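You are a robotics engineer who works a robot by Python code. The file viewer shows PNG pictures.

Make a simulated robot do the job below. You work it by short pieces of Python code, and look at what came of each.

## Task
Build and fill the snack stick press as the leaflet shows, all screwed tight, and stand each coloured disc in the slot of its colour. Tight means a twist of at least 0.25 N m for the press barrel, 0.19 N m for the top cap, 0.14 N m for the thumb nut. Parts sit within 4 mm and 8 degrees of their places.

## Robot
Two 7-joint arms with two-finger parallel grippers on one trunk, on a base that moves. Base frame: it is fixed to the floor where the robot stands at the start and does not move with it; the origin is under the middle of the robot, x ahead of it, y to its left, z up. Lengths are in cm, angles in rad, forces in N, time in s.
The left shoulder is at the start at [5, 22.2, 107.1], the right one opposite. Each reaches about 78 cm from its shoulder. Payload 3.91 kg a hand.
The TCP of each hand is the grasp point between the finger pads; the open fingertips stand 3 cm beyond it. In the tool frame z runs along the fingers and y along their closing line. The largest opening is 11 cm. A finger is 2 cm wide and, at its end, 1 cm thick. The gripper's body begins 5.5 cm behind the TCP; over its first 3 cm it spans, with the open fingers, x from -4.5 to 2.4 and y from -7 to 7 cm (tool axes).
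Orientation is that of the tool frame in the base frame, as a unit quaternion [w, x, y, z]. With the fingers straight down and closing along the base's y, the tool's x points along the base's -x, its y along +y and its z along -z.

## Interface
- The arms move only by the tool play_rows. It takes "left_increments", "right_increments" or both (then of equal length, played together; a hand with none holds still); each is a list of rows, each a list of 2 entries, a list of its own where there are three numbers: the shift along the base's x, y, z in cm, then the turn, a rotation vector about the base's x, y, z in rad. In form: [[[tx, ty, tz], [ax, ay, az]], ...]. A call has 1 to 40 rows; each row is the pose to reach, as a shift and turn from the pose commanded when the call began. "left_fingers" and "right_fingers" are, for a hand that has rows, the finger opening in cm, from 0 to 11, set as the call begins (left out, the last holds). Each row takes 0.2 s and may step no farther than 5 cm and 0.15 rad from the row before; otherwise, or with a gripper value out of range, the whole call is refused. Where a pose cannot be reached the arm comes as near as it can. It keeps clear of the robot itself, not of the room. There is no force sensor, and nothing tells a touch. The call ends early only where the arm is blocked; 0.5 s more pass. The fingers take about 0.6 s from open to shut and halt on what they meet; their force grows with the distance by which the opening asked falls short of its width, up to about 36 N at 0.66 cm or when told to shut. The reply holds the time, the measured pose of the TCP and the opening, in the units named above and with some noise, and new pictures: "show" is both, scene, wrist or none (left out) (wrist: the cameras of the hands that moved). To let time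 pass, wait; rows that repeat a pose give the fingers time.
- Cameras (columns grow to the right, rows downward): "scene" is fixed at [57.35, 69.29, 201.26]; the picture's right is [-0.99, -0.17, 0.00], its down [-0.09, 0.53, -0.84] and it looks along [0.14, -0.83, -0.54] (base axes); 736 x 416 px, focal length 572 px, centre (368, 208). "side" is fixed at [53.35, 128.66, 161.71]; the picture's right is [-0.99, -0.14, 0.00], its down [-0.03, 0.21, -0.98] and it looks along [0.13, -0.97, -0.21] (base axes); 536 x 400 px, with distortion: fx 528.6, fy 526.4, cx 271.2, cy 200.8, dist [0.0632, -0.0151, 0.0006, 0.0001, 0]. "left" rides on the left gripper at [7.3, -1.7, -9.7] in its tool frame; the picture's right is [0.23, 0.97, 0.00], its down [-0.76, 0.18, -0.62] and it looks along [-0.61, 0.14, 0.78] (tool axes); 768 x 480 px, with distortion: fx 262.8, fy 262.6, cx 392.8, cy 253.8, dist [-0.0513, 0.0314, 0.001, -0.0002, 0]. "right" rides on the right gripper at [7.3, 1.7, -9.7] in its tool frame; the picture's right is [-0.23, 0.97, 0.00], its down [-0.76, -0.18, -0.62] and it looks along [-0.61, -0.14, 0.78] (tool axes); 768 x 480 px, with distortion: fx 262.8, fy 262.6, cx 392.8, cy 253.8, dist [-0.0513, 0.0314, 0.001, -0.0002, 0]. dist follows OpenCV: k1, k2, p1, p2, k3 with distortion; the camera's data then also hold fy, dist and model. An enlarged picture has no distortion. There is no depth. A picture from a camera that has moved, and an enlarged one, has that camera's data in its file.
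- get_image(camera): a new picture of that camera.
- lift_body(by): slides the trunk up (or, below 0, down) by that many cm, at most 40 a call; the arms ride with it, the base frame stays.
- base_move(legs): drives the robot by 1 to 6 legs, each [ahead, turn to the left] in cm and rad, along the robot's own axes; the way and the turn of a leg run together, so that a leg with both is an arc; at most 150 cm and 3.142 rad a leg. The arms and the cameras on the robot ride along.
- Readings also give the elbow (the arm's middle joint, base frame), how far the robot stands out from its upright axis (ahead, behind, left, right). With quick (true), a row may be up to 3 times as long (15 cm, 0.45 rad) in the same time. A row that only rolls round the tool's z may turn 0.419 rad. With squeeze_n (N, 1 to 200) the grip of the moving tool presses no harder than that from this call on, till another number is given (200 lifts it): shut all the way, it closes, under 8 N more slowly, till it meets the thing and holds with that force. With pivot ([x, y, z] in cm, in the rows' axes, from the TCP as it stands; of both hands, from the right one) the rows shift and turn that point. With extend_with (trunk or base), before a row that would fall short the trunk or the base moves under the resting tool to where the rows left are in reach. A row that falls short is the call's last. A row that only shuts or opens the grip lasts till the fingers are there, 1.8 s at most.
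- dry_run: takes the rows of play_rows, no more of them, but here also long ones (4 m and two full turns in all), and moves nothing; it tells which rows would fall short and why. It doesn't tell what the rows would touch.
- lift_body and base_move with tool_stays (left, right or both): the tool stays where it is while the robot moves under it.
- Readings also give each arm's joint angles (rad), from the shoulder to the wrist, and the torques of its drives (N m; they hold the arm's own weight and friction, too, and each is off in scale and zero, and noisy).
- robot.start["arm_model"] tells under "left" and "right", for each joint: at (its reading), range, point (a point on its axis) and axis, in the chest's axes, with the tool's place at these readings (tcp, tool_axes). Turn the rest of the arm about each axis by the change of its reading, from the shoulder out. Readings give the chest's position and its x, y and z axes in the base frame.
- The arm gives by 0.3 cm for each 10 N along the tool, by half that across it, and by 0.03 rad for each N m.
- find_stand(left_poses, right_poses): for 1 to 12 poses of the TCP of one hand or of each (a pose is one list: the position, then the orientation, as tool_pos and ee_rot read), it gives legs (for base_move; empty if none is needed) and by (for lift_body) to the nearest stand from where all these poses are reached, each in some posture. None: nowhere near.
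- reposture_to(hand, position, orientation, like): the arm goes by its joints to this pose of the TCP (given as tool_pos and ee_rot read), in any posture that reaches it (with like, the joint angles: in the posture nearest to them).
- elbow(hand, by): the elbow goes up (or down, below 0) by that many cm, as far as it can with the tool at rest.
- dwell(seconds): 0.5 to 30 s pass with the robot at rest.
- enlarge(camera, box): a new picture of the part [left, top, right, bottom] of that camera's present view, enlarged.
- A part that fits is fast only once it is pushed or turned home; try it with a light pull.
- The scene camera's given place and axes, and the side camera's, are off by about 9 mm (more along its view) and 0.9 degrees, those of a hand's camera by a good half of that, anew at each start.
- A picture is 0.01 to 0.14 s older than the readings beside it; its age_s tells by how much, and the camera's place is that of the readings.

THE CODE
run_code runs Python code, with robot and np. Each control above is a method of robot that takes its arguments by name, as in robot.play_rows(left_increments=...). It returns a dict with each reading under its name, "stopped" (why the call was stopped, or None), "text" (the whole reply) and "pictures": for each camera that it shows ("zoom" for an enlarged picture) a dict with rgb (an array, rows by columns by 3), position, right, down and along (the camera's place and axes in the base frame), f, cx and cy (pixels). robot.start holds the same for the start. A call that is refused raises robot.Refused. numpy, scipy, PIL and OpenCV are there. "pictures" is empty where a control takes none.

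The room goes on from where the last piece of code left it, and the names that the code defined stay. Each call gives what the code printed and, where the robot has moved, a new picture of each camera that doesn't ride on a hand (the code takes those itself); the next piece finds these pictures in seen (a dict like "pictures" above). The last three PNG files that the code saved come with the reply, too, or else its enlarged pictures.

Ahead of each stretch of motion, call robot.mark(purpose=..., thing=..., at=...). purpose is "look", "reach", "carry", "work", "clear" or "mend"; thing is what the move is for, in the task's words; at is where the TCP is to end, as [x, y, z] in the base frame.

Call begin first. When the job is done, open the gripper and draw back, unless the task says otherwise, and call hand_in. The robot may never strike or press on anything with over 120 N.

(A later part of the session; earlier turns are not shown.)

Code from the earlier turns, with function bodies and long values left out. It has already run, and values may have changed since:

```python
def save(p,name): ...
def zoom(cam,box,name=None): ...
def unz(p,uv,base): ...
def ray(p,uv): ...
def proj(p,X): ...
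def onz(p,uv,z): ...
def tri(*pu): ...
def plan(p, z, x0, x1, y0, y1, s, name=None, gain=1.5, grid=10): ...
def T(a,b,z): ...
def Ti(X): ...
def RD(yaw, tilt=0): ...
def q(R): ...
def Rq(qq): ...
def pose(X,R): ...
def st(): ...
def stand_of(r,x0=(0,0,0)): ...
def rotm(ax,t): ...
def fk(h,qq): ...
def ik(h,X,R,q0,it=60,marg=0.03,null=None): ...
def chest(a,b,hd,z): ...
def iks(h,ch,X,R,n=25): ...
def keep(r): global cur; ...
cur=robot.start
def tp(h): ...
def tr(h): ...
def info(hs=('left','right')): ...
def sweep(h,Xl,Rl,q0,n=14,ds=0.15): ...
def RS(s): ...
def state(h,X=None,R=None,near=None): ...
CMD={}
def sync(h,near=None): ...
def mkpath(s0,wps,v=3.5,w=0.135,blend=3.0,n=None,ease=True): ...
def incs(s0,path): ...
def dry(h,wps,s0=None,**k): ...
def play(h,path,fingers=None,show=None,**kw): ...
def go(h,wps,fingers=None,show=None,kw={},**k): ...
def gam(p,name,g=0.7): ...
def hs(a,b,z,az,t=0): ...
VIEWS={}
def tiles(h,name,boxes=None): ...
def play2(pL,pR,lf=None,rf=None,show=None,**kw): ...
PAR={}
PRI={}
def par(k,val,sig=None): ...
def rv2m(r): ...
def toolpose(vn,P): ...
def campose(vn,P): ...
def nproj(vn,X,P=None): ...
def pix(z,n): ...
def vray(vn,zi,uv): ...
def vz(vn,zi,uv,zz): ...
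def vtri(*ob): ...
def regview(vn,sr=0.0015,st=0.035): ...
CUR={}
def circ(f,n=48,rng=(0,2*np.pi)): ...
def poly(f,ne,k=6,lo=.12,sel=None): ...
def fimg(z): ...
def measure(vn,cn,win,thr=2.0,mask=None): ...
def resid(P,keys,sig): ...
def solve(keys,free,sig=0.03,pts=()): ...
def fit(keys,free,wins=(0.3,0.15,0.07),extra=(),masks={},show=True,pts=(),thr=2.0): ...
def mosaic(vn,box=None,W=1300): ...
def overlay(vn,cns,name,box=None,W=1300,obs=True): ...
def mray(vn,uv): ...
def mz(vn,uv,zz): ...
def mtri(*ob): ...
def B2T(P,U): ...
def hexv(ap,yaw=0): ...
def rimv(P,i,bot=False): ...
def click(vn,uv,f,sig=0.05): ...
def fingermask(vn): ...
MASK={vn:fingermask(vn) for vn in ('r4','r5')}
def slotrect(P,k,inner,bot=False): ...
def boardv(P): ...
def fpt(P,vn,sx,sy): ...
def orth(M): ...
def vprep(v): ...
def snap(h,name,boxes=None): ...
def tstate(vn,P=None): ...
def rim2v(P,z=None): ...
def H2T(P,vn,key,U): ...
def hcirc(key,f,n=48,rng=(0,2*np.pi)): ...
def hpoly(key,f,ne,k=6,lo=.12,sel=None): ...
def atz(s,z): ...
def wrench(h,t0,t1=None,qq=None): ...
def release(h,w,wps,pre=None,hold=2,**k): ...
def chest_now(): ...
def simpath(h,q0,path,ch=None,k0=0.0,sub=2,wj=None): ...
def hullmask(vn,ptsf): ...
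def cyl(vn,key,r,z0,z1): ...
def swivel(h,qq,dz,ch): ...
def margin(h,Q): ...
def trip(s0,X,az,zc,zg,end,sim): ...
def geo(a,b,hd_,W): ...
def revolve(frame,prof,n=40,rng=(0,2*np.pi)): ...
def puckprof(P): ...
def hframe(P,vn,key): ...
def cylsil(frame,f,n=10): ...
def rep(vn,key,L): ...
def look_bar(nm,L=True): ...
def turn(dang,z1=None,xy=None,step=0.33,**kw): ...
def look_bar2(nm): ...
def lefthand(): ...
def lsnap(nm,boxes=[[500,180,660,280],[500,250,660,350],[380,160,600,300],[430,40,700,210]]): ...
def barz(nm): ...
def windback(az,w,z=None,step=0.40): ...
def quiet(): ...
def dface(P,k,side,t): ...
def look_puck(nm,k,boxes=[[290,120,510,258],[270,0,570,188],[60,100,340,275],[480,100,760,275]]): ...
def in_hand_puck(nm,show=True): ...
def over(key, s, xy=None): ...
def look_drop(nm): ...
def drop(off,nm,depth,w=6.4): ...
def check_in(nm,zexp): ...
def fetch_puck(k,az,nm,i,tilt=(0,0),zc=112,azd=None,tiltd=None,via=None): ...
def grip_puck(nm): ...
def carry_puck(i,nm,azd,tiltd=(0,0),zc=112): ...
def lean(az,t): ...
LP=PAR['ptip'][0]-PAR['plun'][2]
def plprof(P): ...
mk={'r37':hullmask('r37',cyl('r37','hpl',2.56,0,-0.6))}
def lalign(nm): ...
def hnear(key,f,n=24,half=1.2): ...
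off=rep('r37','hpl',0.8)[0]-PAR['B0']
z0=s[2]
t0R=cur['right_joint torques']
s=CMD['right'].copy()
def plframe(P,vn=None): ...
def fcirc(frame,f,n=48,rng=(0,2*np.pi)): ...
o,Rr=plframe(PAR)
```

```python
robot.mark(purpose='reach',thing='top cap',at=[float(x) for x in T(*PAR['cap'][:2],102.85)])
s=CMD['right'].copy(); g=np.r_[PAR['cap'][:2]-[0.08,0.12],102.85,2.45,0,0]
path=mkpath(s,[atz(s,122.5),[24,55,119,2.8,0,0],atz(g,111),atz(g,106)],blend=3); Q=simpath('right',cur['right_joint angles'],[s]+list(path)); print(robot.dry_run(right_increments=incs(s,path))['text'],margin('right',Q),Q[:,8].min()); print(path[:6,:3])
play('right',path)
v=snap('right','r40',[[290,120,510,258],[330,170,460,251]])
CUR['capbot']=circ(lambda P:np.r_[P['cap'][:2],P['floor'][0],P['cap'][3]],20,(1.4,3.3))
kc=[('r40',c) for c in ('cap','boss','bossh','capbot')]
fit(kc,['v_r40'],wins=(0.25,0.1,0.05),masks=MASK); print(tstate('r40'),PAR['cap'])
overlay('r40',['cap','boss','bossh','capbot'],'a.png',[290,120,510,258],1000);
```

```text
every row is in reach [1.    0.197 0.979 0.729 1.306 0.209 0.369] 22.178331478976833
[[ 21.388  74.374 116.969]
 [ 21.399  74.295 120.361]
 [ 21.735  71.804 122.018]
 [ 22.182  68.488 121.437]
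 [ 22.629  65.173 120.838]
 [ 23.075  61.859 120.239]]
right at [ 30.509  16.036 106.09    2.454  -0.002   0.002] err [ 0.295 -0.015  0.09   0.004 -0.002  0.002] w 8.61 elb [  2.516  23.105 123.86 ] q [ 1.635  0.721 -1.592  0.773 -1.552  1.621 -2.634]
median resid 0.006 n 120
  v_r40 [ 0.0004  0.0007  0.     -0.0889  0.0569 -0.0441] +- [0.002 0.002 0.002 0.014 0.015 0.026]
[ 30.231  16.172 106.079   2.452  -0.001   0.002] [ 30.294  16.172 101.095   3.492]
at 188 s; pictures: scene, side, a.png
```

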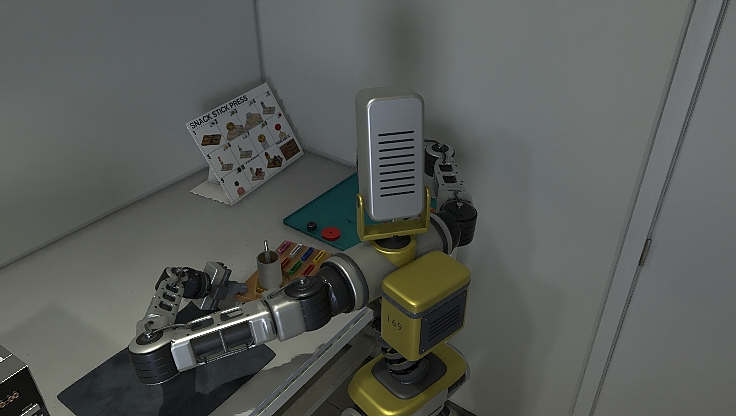

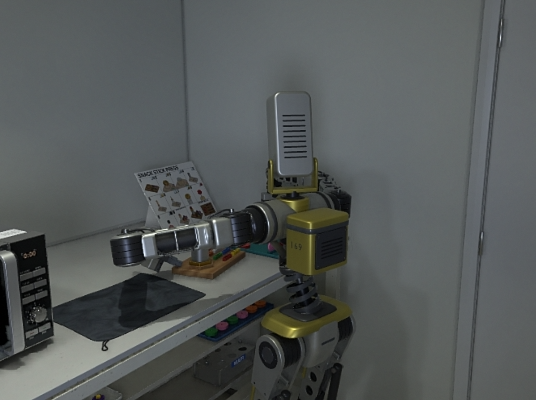

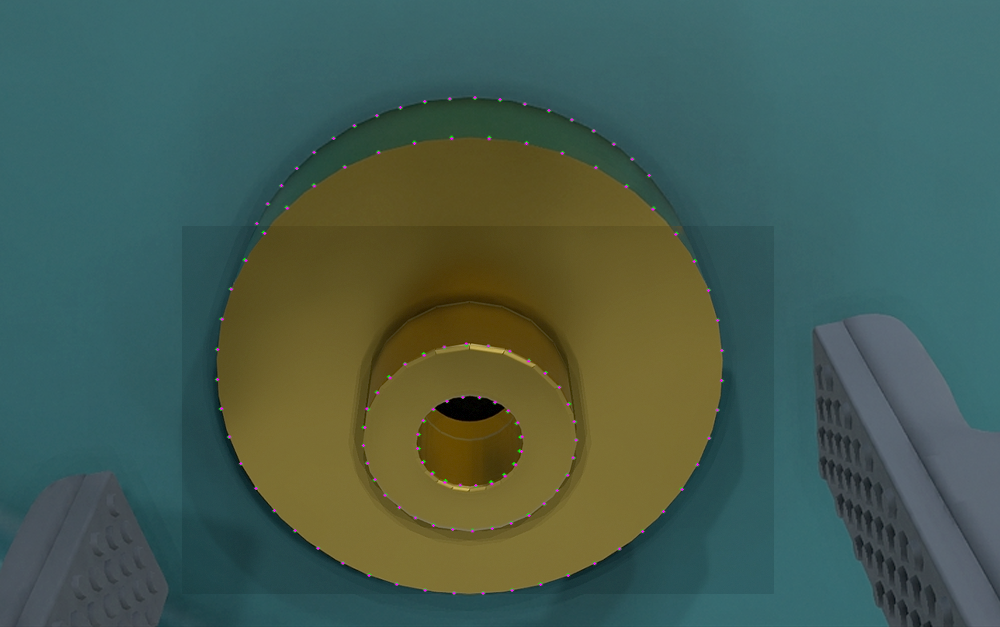

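```python
g=CMD['right'].copy(); g[0]+=0.05; g[2]=102.85
play('right',[atz(g,104.8),atz(g,103.4),g])
play('right',[g],fingers=0,squeeze_n=25)
CH=PAR['cap'][2]-PAR['floor'][0]; BH=PAR['boss'][0]-PAR['cap'][2]; par('capd',[PAR['cap'][3],CH,BH,PAR['boss'][1],PAR['boss'][2]],[.015,.05,.05,.02,.02])
par('hc',[0,0,1.8,0,0,0],[1,.3,.5,.03,.03,.001])
CUR['hc']=hcirc('hc',lambda P:(0,P['capd'][0]),64); CUR['hcbot']=hcirc('hc',lambda P:(-P['capd'][1],P['capd'][0]),24,(-1.1,0.7)); CUR['hcb']=hcirc('hc',lambda P:(P['capd'][2],P['capd'][3]),32); CUR['hch']=hcirc('hc',lambda P:(P['capd'][2],P['capd'][4]),24)
hc=['hc','hcbot','hcb','hch']
snap('right','r41',[[280,150,510,294],[340,215,450,284]])
fit([('r41',c) for c in hc],['hc','capd'],wins=(0.25,0.1,0.05))
overlay('r41',hc,'a.png',[280,150,510,294],1000);
```

```text
right at [ 30.29   15.96  102.81    2.454  -0.002   0.002] err [ 0.026 -0.092 -0.04   0.004 -0.002  0.002] w 8.61 elb [  2.431  23.342 122.29 ] q [ 1.574  0.724 -1.593  0.775 -1.553  1.56  -2.634]
right at [ 30.365  16.143 102.88    2.454   0.004  -0.   ] err [ 0.101  0.092  0.03   0.004  0.004 -0.   ] w 6.92 elb [  2.624  22.868 121.86 ] q [ 1.574  0.728 -1.592  0.785 -1.555  1.559 -2.628]
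median resid 0.0052 n 144
  hc [-0.0697 -0.0076  1.7875  0.0018 -0.0026 -0.    ] +- [0.036 0.011 0.056 0.006 0.007 0.001]
  capd [3.4903 1.6459 1.2959 1.3888 0.6834] +- [0.014 0.041 0.029 0.012 0.012]
at 190 s; pictures: scene, side, a.png
```

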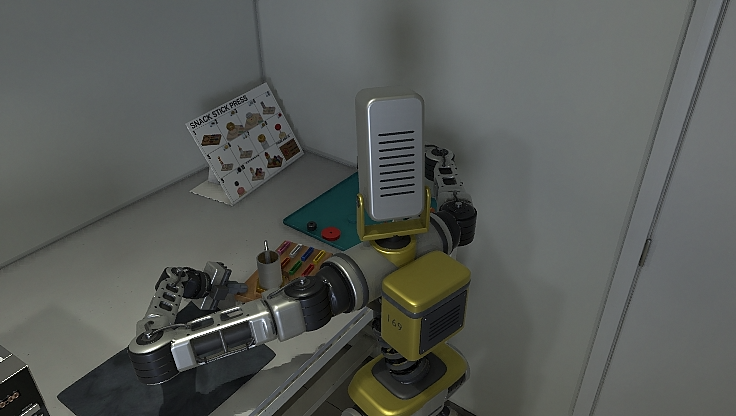

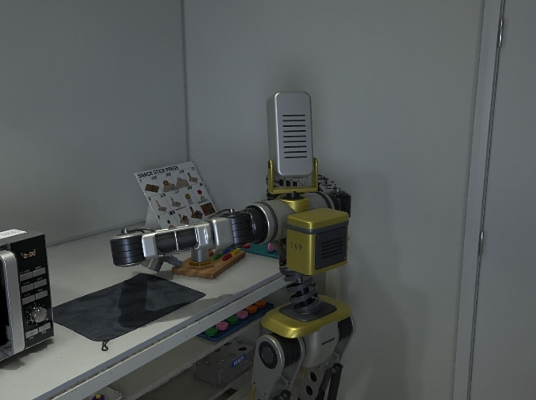

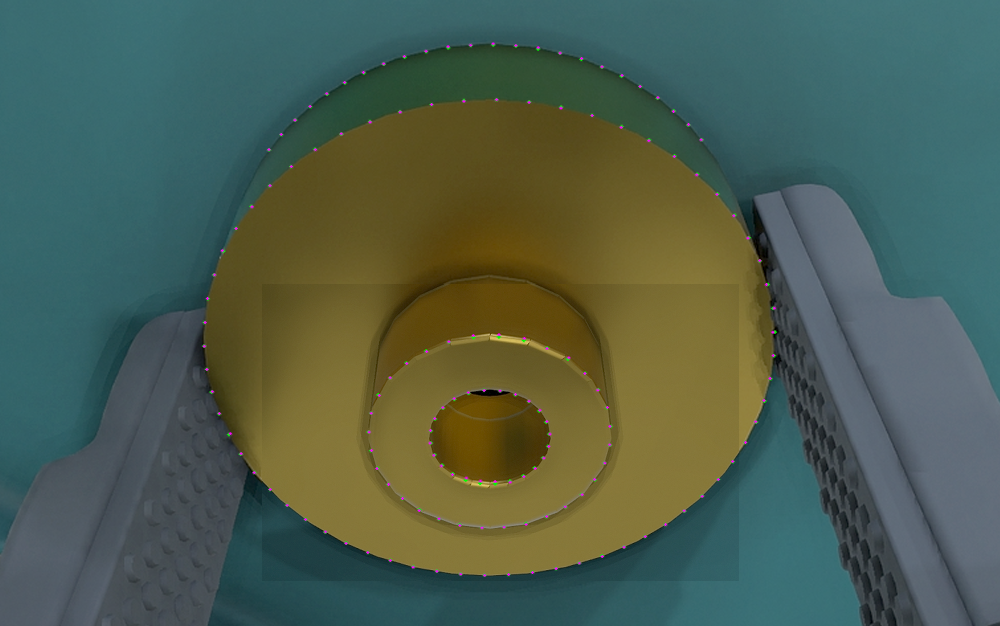

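```python
ROD=np.array([21.39,74.46])
s=CMD['right'].copy(); e=over('hc',[0,0,119.75,4.1,0,0],ROD)-[.08,.06,0,0,0,0]
robot.mark(purpose='carry',thing='top cap',at=[float(x) for x in T(21.4,74.35,114.5)])
path=mkpath(s,[atz(s,108)+[-.5,.3,0,0,0,0],e+[0.5,-10,2.2,-0.3,0,0],e+[0,0,2.0,0,0,0],e],blend=3); Q=simpath('right',cur['right_joint angles'],[s]+list(path)); print(robot.dry_run(right_increments=incs(s,path))['text'],margin('right',Q),Q[:,8].min()); print(path[-6:,:3])
play('right',path)
def look_cap(nm,lnm=None):
    snap('right',nm,[[280,150,510,294],[310,110,480,216],[340,215,450,284],[200,20,600,270]]); PRI['v_'+nm]=(np.zeros(6),np.array([.002]*3+[.15]*3))
    fit([(nm,c) for c in hc],['hc'],wins=(0.12,0.05),show=False)
    mk={nm:hullmask(nm,cyl(nm,'hc',3.56,0,-1.68))}
    fit([(nm,'B0'),(nm,'B0in'),(nm,'B0sil')],['v_'+nm],wins=(0.25,0.12,0.05),masks=mk)
    b,ax=rep(nm,'hc',PAR['capd'][1]); print('hc',PAR['hc'],'off barrel',b-PAR['B0'],'off rod',b[:2]-ROD,tstate(nm)); return b
b=look_cap('r42'); overlay('r42',hc+['B0','B0in','B0sil','R0'],'a.png',[280,90,510,294],1000)
lsnap('l19',[[520,210,680,310],[520,260,680,360],[600,240,768,345]]); VIEWS['l19']['link']='r42'
CUR['hcbotall']=hcirc('hc',lambda P:(-P['capd'][1],P['capd'][0]),64)
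overlay('l19',['hcbotall','B0near','B0sil','PLrod'],'b.png',[520,210,768,380],1200); zoom('scene',[235,215,305,275],'c.png');
```

```text
every row is in reach [1.032 0.186 0.973 0.756 1.307 0.172 0.184] 21.55837878298325
[[ 22.181  61.855 121.22 ]
 [ 21.769  65.149 121.813]
 [ 21.555  68.516 121.867]
 [ 21.387  71.888 121.79 ]
 [ 21.265  74.32  120.93 ]
 [ 21.264  74.347 119.75 ]]
right at [ 21.349  74.408 119.8     4.103   0.003  -0.   ] err [ 0.085  0.06   0.05   0.003  0.003 -0.   ] w 6.92 elb [ 11.538  47.915 132.22 ] q [ 1.918 -0.209 -1.382  1.248 -1.281  1.78  -2.815]
median resid 0.0036 n 68
  v_r42 [-0.0001  0.0001 -0.     -0.0267 -0.1188 -0.0051] +- [0.002 0.002 0.002 0.027 0.025 0.09 ]
hc top [ 21.298  74.409 117.978] bottom [ 21.301  74.4   116.332] axis [-0.002  0.006  1.   ]
hc [-0.073 -0.004  1.788  0.001 -0.004 -0.   ] off barrel [-0.099  0.05   4.762] off rod [-0.089 -0.06 ] [ 21.246  74.355 119.766   4.103   0.003  -0.002]
at 195 s; pictures: scene, side, a.png, b.png, c.png
```

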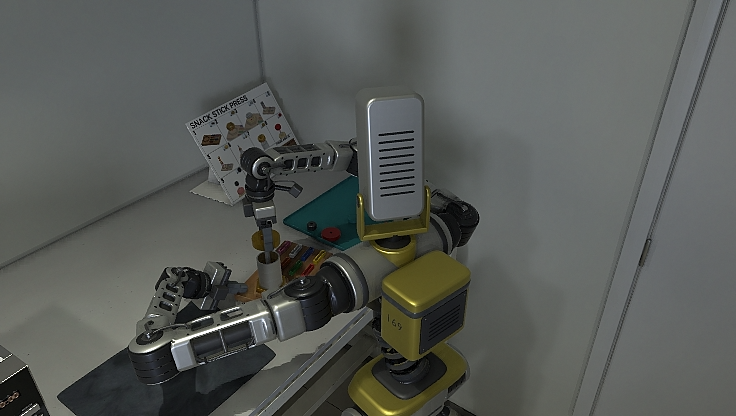

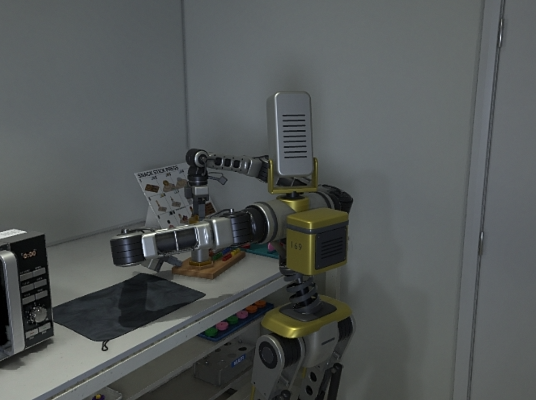

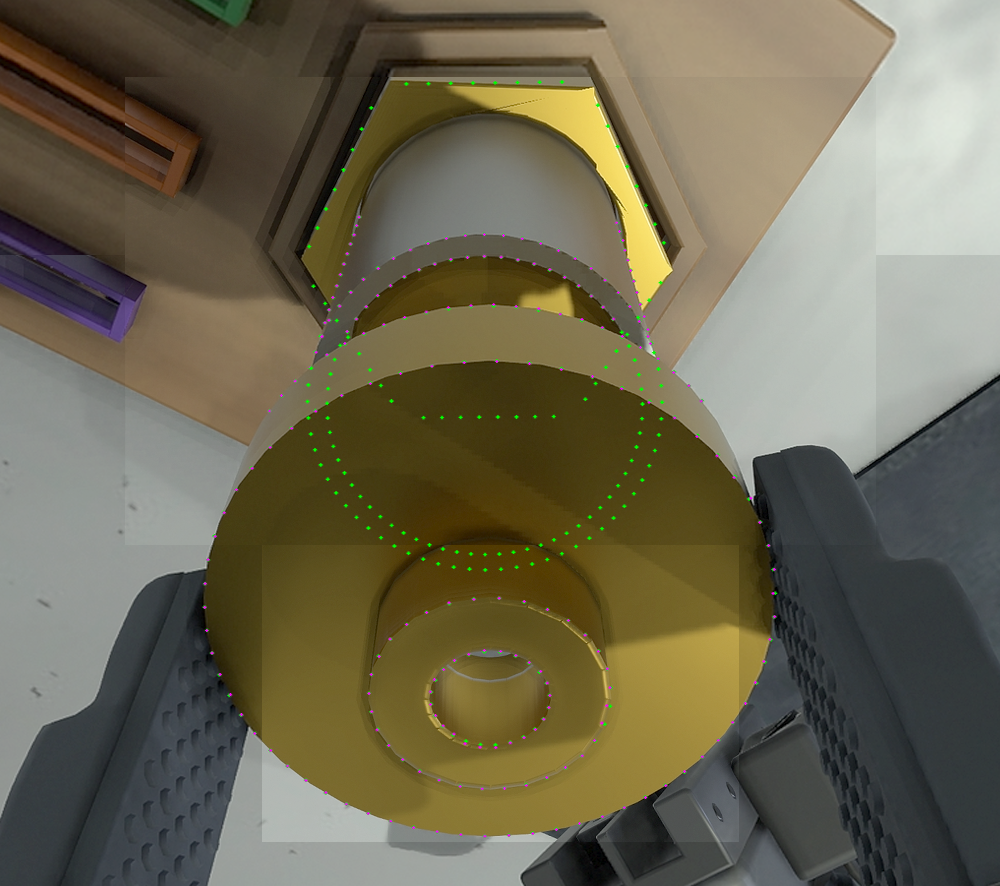

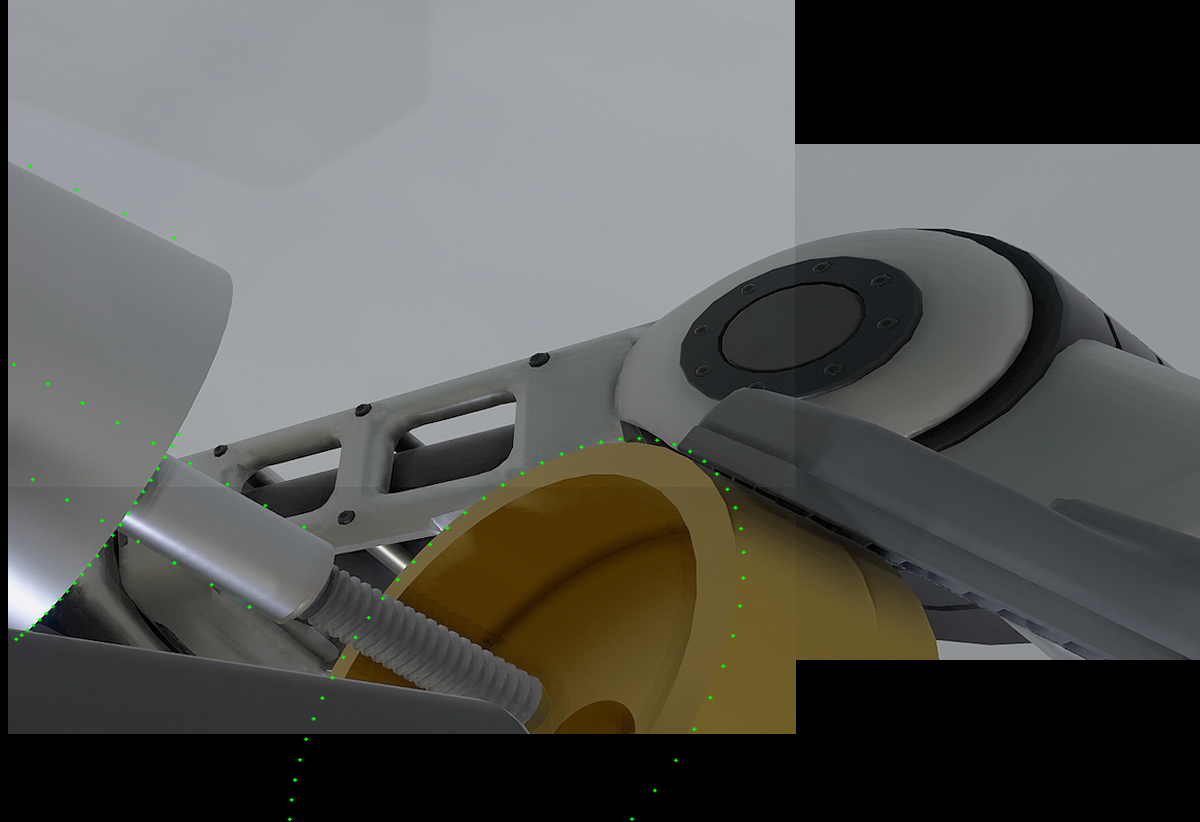

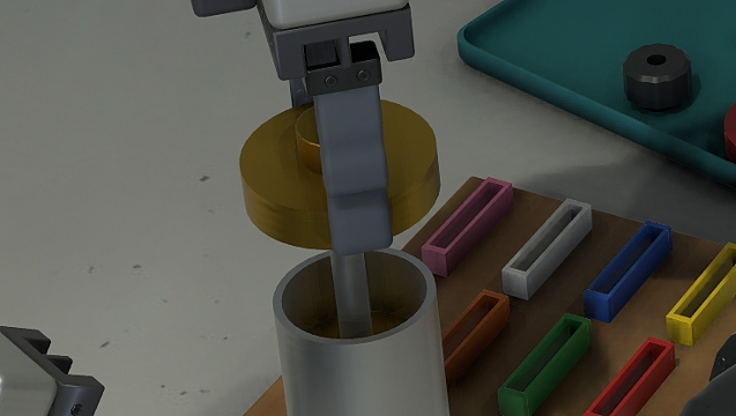

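```python
s=CMD['right'].copy(); s[0]+=0.09; s[1]+=0.05; z0=s[2]; t0R=cur['right_joint torques']
play('right',[atz(s,z0-d) for d in (0.25,0.7,1.4,2.2,2.7,2.85)]); print(wrench('right',t0R))
b=look_cap('r43')
def rodtip(nm):
    par('tip',[ROD[0],ROD[1],116.92],[1,1,.03]); CUR['tip']=circ(lambda P:np.r_[P['tip'],P['ptip'][1]],20)
    fit([(nm,'tip')],['tip'],wins=(0.12,0.06,0.03))
rodtip('r43'); overlay('r43',hc+['tip','B0','B0in'],'a.png',[300,130,490,294],1000);
lsnap('l20',[[520,210,680,310],[520,260,680,360]]); VIEWS['l20']['link']='r43'; overlay('l20',[],'b.png',[520,210,680,360],900);
```

```text
right at [ 21.474  74.538 116.98    4.103   0.004  -0.002] err [ 0.121  0.14   0.08   0.003  0.004 -0.002] w 6.92 elb [ 12.074  47.625 130.83 ] q [ 1.868 -0.201 -1.421  1.293 -1.314  1.733 -2.798]
[-0.28   3.407  1.051 -0.649 -0.104 -0.011]
median resid 0.0033 n 32
  v_r43 [ 0.0002  0.     -0.     -0.0234 -0.0453 -0.0478] +- [0.002 0.002 0.002 0.029 0.027 0.097]
hc top [ 21.448  74.479 115.174] bottom [ 21.451  74.47  113.528] axis [-0.002  0.006  1.   ]
hc [-0.073 -0.006  1.786  0.001 -0.004 -0.   ] off barrel [0.051 0.12  1.958] off rod [0.061 0.01 ] [ 21.396  74.427 116.96    4.101   0.003  -0.002]
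median resid 0.0026 n 20
  tip [ 21.3769  74.3885 116.9196] +- [0.027 0.026 0.03 ]
at 196 s; pictures: scene, side, a.png, b.png
```

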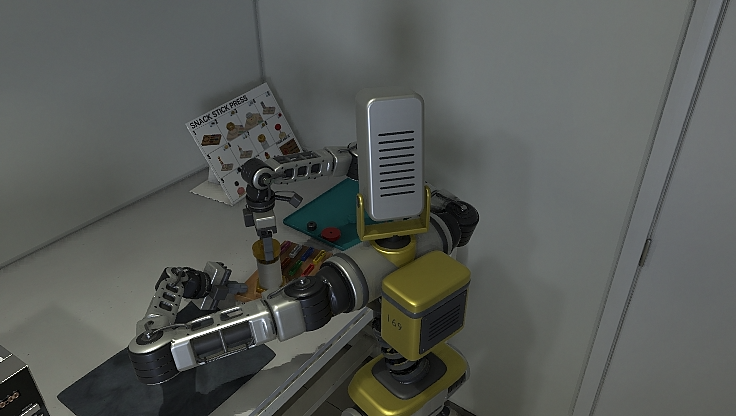

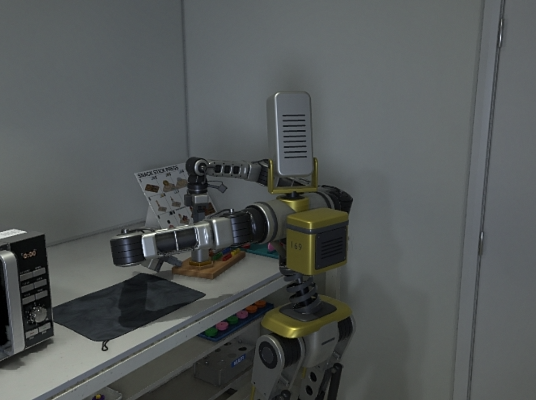

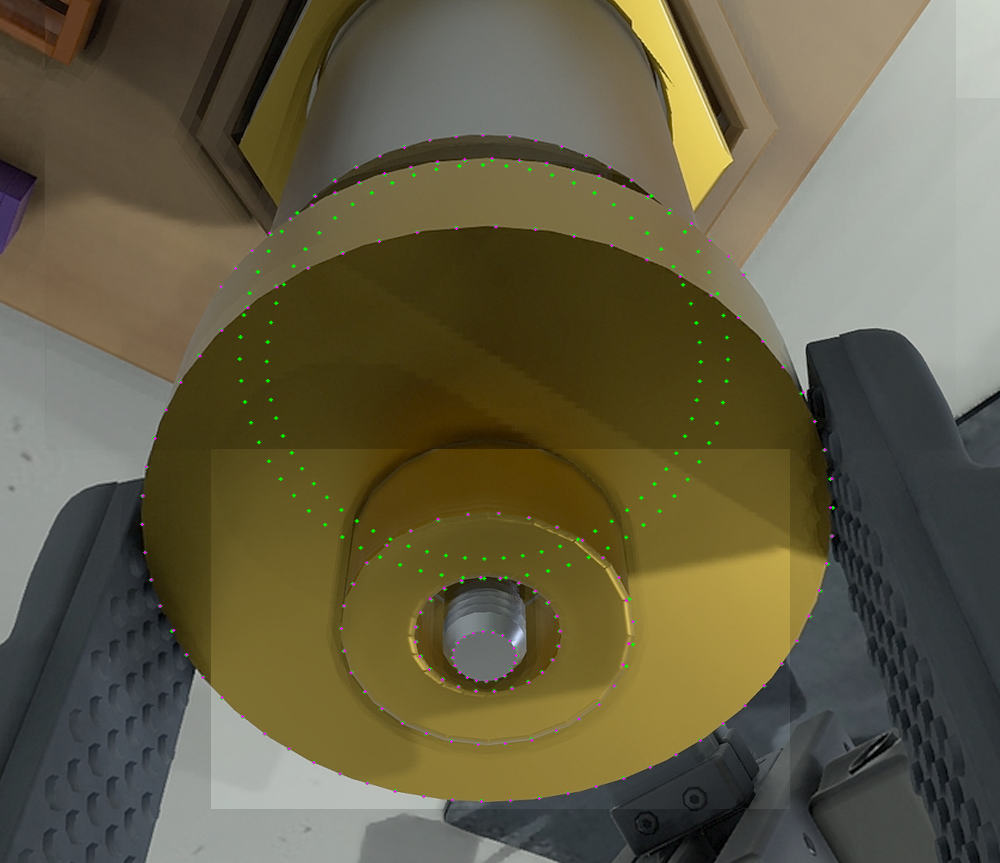

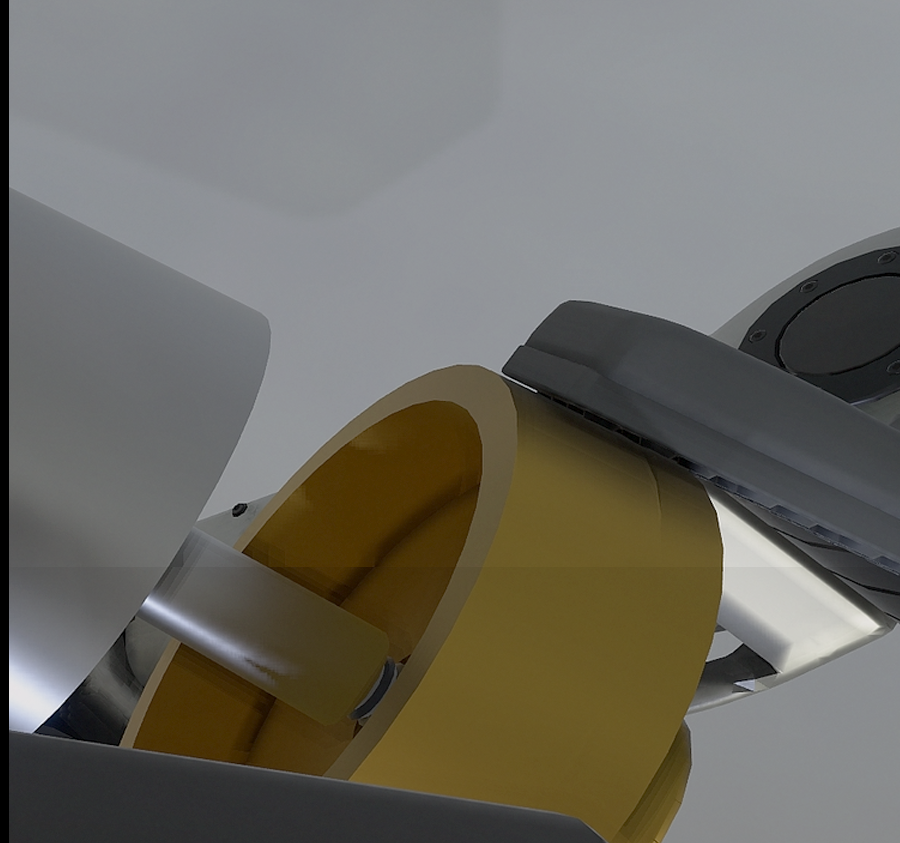

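```python
CUR['B0silL']=cylsil(lambda P,vn:(P['B0'],np.eye(3)),lambda P:(P['barrel'][3],-3.8,-0.3),12)
CUR['B0nearL']=circ(lambda P:np.r_[P['B0'],P['barrel'][3]],24,(0.1,1.7)); CUR['PLrodL']=cylsil(plframe,lambda P:(P['pl'][3],3.7,5.0),8)
def lalign(nm,rod=True):
    PRI['v_'+nm]=(PAR['v_l9'].copy(),np.array([.001]*3+[.08]*3))
    fit([(nm,'B0nearL'),(nm,'B0silL')]+([(nm,'PLrodL')] if rod else []),['v_'+nm],wins=(0.2,0.1,0.05),masks=MASK,thr=0.8)
lalign('l20')
par('capin',[3.05],0.1); CUR['hcbotin']=hcirc('hc',lambda P:(-P['capd'][1],P['capin'][0]),64); CUR['hcnear']=hnear('hc',lambda P:(0,P['capd'][0]),20,1.2)
par('tip',[21.376,74.469,116.916]); 
kl=[('l20','hcbotall'),('l20','hcbotin'),('l20','hcnear')]
fit(kl,['v_r43','capin'],wins=(0.15,0.08,0.05),masks=MASK,extra=[('r43','B0'),('r43','B0in'),('r43','B0sil'),('r43','tip')])
b,ax=rep('r43','hc',PAR['capd'][1]); print('off barrel',b-PAR['B0'],'off rod',b[:2]-ROD)
overlay('l20',['hcbotall','hcbotin','hcnear','B0nearL','B0silL','PLrodL'],'b.png',[520,210,680,360],1100);
```

```text
median resid 0.0042 n 37
  v_l20 [ 0.0012  0.0004 -0.0001 -0.035   0.0041  0.0442] +- [0.001 0.001 0.001 0.054 0.058 0.022]
median resid 0.0074 n 67
  v_r43 [-0.0002 -0.0004  0.     -0.0243 -0.0316 -0.0826] +- [0.002 0.002 0.002 0.017 0.019 0.01 ]
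  capin [3.0166] +- [0.021]
hc top [ 21.448  74.492 115.139] bottom [ 21.452  74.482 113.493] axis [-0.002  0.006  1.   ]
off barrel [0.052 0.132 1.923] off rod [0.062 0.022]
at 196 s; pictures: b.png
```

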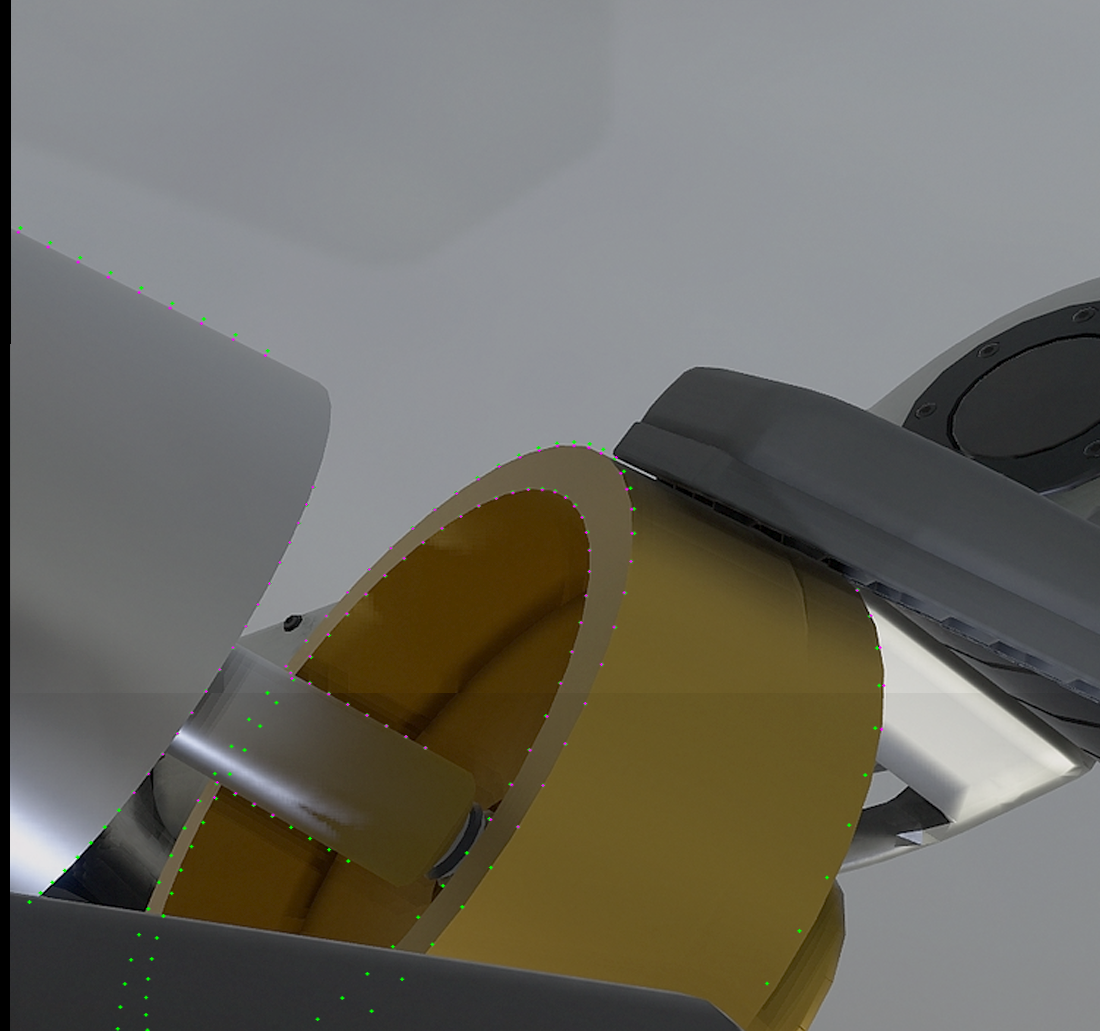

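```python
import inspect
import PIL.Image as Im
r=robot.get_image(camera='right'); Im.fromarray(r['pictures']['right']['rgb']).resize((1152,720)).save('a_r.png')
r=robot.get_image(camera='left'); Im.fromarray(r['pictures']['left']['rgb']).resize((1152,720)).save('a_l.png')
print(state('right'), cur['right_joint angles'], cur['right_joint torques'])
```

```text
[ 21.474  74.538 116.98   -2.18    0.004  -0.002] [1.868, -0.201, -1.421, 1.293, -1.314, 1.733, -2.798] [10.6, 1.97, 6.13, -1.14, 0.01, -0.08, 0.01]
at 196 s; pictures: a_r.png, a_l.png
```

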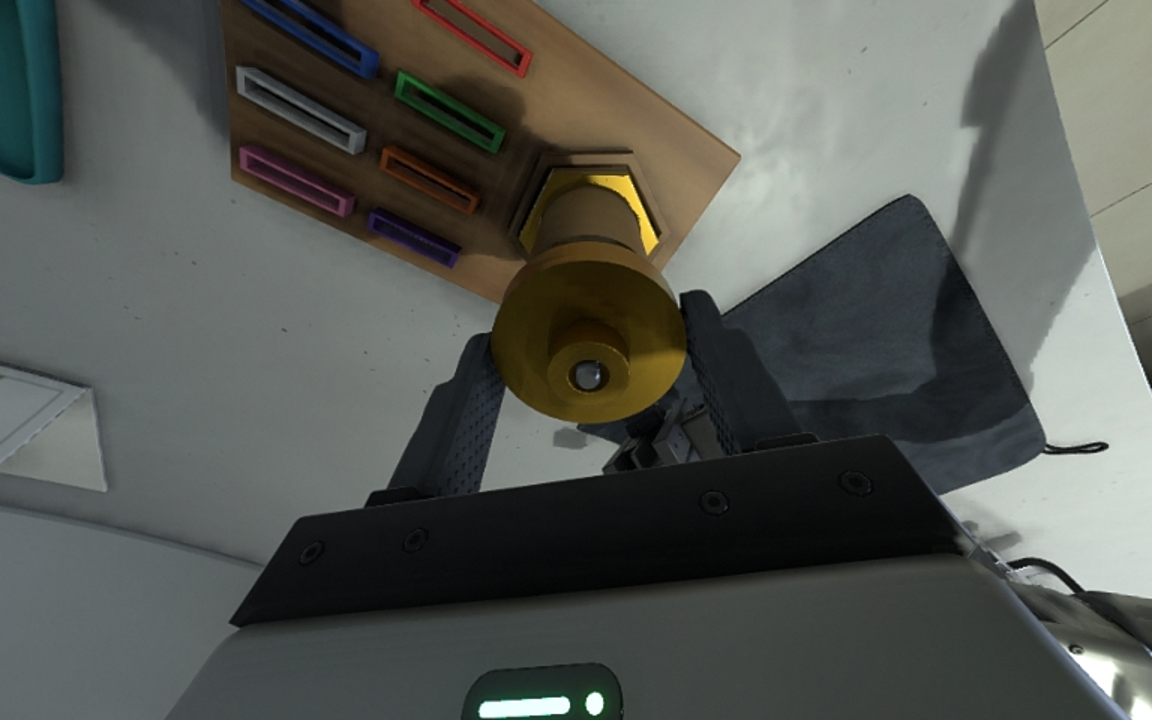

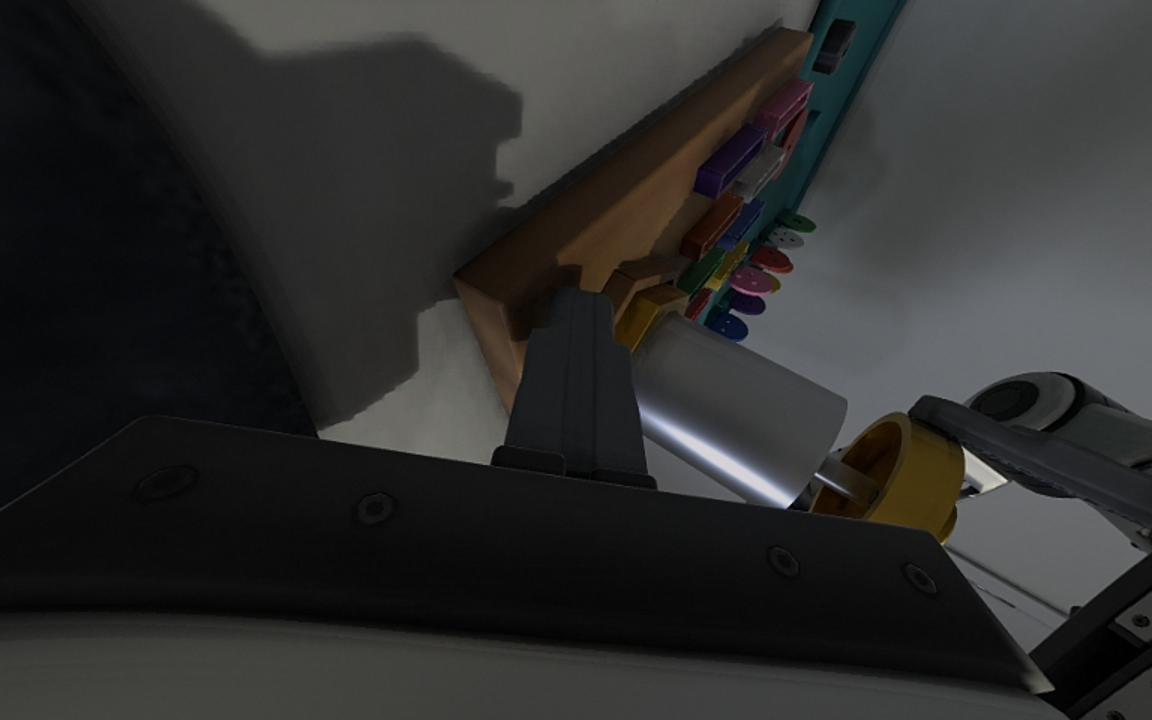

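```python
robot.mark(purpose='carry',thing='top cap',at=T(21.3,74.29,114.3).tolist())
t_free=np.array(cur['right_joint torques'])
s=CMD['right'].copy()
p=[s+np.r_[d,0,0,0] for d in ([-0.06,-0.05,-0.15],[-0.06,-0.06,-0.6],[-0.06,-0.09,-1.1],[-0.06,-0.12,-1.5])]
play('right',p)
print(wrench('right',t_free))
b=look_cap('r44')
lsnap('l21',[[500,250,660,350]])
```

```text
right at [ 21.461  74.363 115.5     4.103   0.001  -0.002] err [ 0.167  0.086  0.1    0.003  0.001 -0.002] w 6.92 elb [ 12.285  47.227 129.95 ] q [ 1.841 -0.19  -1.442  1.323 -1.332  1.709 -2.786]
[-1.872 -3.517 -0.851  0.662 -0.412  0.023]
median resid 0.0196 n 12
  v_r44 [-0.0001 -0.0001 -0.     -0.0011 -0.0809 -0.0001] +- [0.002 0.002 0.002 0.044 0.039 0.15 ]
hc top [ 21.447  74.392 113.727] bottom [ 21.45   74.383 112.081] axis [-0.001  0.005  1.   ]
hc [-0.074 -0.006  1.79   0.001 -0.004 -0.   ] off barrel [0.05  0.033 0.511] off rod [ 0.06  -0.077] [ 21.396  74.337 115.517   4.101   0.003  -0.002]
at 197 s; pictures: scene, side, 516_zoom.png, 517_zoom.png, 519_zoom.png
```

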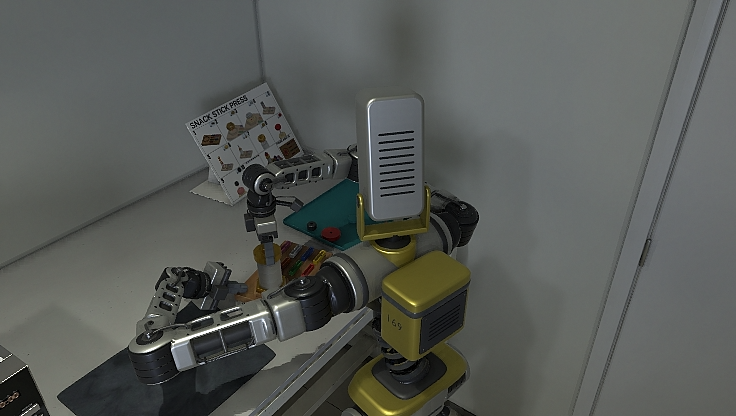

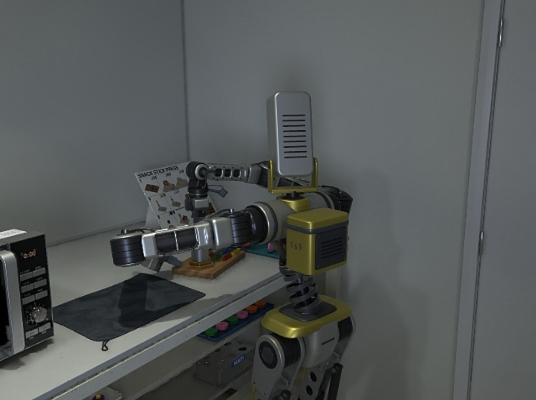

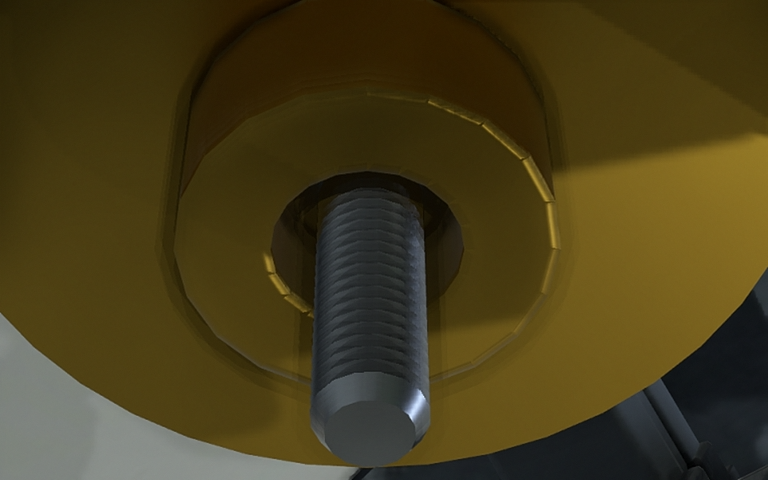

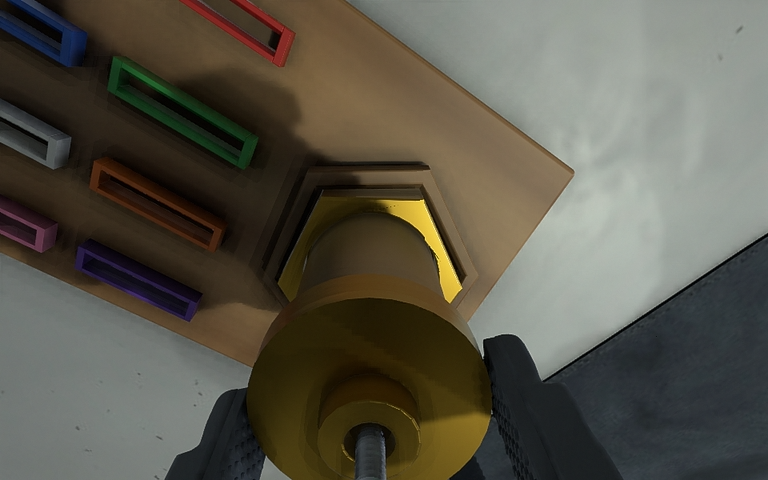

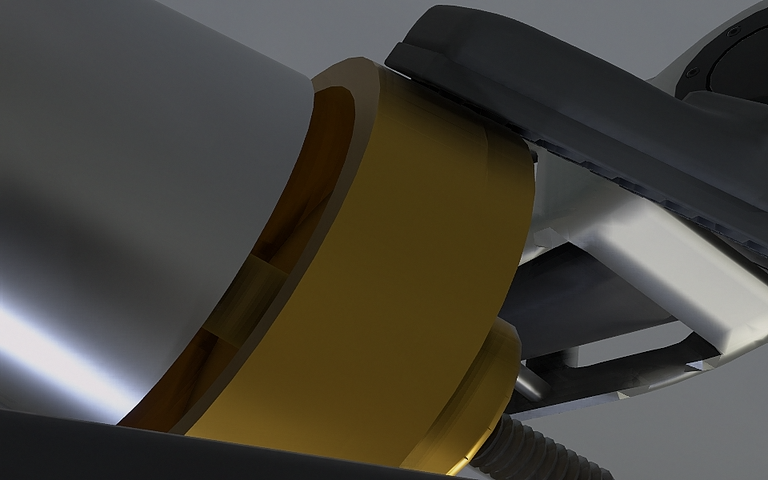

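```python
t_free=np.array(cur['right_joint torques'])
s=CMD['right'].copy()
p=[s+np.r_[d,0,0,0] for d in ([-0.05,-0.02,-0.2],[-0.06,-0.02,-0.55],[-0.06,-0.02,-0.9],[-0.06,-0.02,-1.25])]
play('right',p)
print(wrench('right',t_free))
b=look_cap('r45')
lsnap('l22',[[500,250,660,350]])
```

```text
right at [ 21.38   74.39  114.55    4.101   0.002   0.004] err [0.147 0.133 0.4   0.001 0.002 0.004] w 6.93 elb [ 12.862  47.013 129.44 ] q [ 1.822 -0.185 -1.456  1.342 -1.346  1.689 -2.779]
[ 2.174  3.747 -5.573 -0.905  0.64  -0.003]
median resid 0.0067 n 9
  v_r45 [-0.0001 -0.0002  0.      0.1104 -0.0714  0.    ] +- [0.002 0.002 0.002 0.044 0.046 0.15 ]
hc top [ 21.445  74.459 112.687] bottom [ 21.444  74.457 111.041] axis [0.001 0.001 1.   ]
hc [-0.077 -0.006  1.795 -0.    -0.004 -0.   ] off barrel [ 0.044  0.107 -0.529] off rod [ 0.054 -0.003] [ 21.392  74.396 114.481   4.101   0.002   0.002]
at 198 s; pictures: scene, side, 525_zoom.png, 526_zoom.png, 528_zoom.png
```

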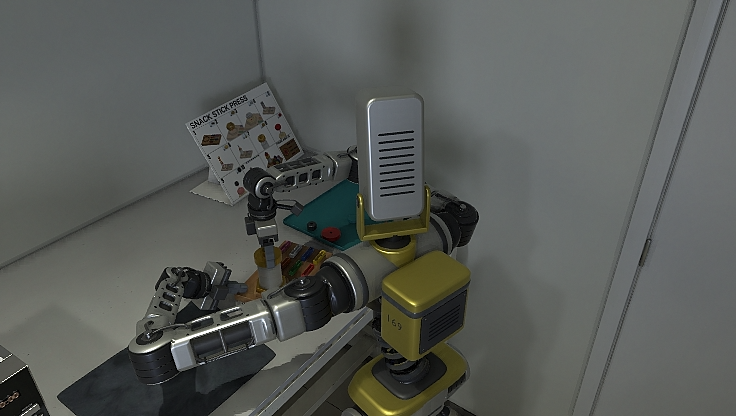

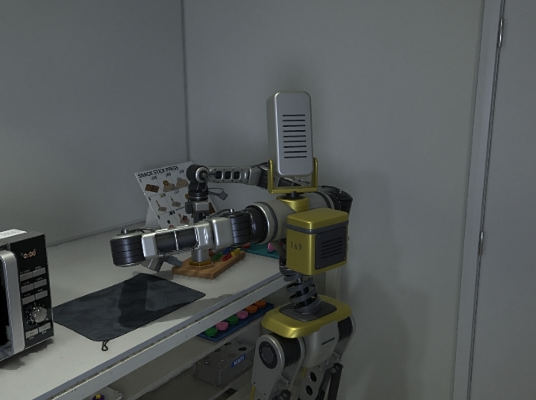

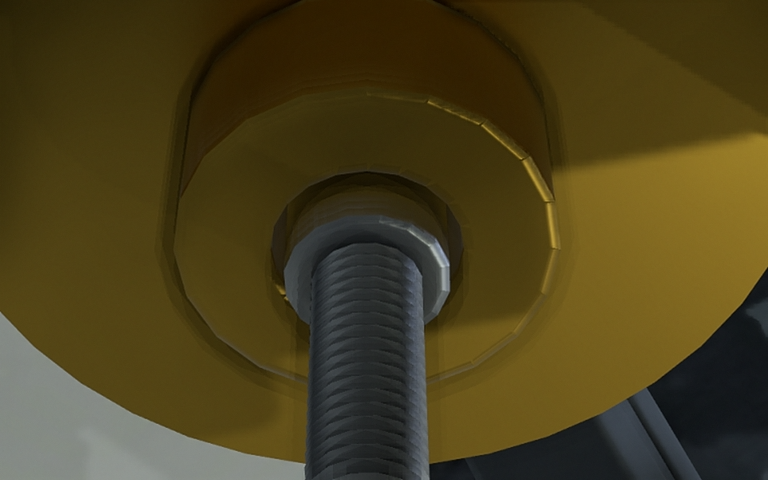

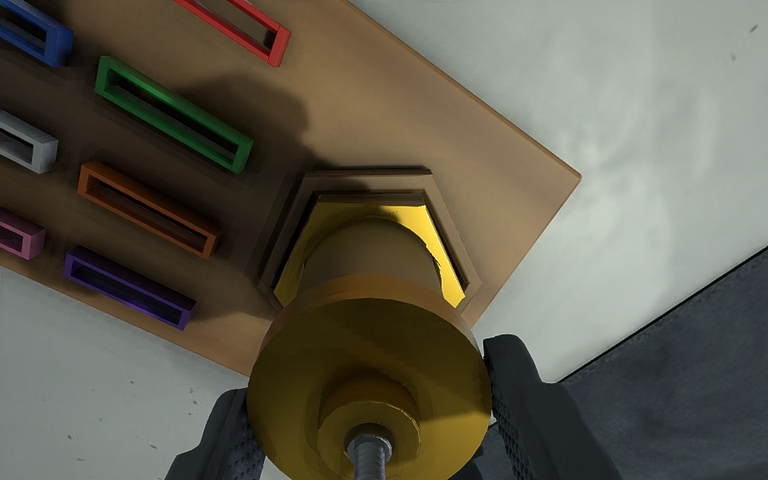

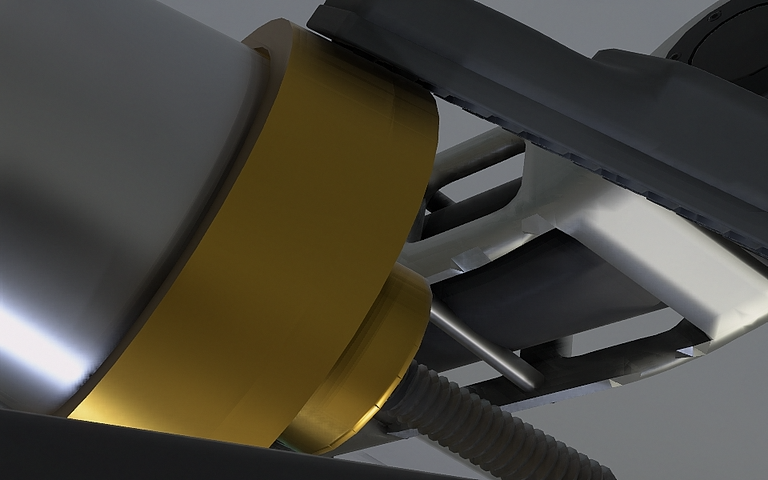

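```python
robot.mark(purpose='work',thing='top cap',at=T(21.3,74.3,114.1).tolist())
AX=np.array([21.33,74.30])
def stroke(key,az1,z1,ax,step=0.36,**kw):
    s=CMD['right'].copy(); d=az1-s[3]; n=max(2,int(np.ceil(abs(d)/step+0.6))); wt=np.ones(n); wt[0]=0.7; wt[-1]=0.7
    u=np.cumsum(wt)/wt.sum(); P=[]
    e0=s[:2]-over(key,s,ax)[:2]
    for x in u:
        e=s.copy(); e[3]=s[3]+d*x; e[2]=s[2]+(z1-s[2])*x; e=over(key,e,ax); e[:2]+=e0*max(0,1-3*x); P.append(e)
    r=play('right',P,**kw); print('   tq',cur['right_joint torques'],'left',Ti(tp('left'))); return r
print(over('hc',CMD['right'],AX)-CMD['right'])
stroke('hc',-1.62,114.05,AX,squeeze_n=13)
b=look_cap('r46')
lsnap('l23',[[500,250,660,350]])
```

```text
[ 0.047 -0.016  0.     0.     0.     0.   ]
right at [ 21.43   74.426 114.29   -1.618   0.003   0.001] err [0.11  0.202 0.24  0.002 0.003 0.001] w 6.93 elb [  5.667  51.685 141.73 ] q [ 2.379 -0.295 -2.075  1.34  -0.564  1.216  2.609]
   tq [8.24, 4.98, 1.6, -2.87, -0.15, 0.15, 0.02] left [ 26.839  81.42  103.73 ]
median resid 0.003 n 8
  v_r46 [ 0.     -0.0001 -0.      0.0326  0.0042  0.    ] +- [0.002 0.002 0.002 0.03  0.057 0.15 ]
hc top [ 21.389  74.373 112.552] bottom [ 21.389  74.368 110.906] axis [0.    0.003 1.   ]
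hc [-0.082 -0.008  1.77   0.    -0.003 -0.   ] off barrel [-0.011  0.018 -0.664] off rod [-0.001 -0.092] [ 21.376  74.291 114.322  -1.62    0.      0.   ]
at 202 s; pictures: scene, side, 534_zoom.png, 535_zoom.png, 537_zoom.png
```

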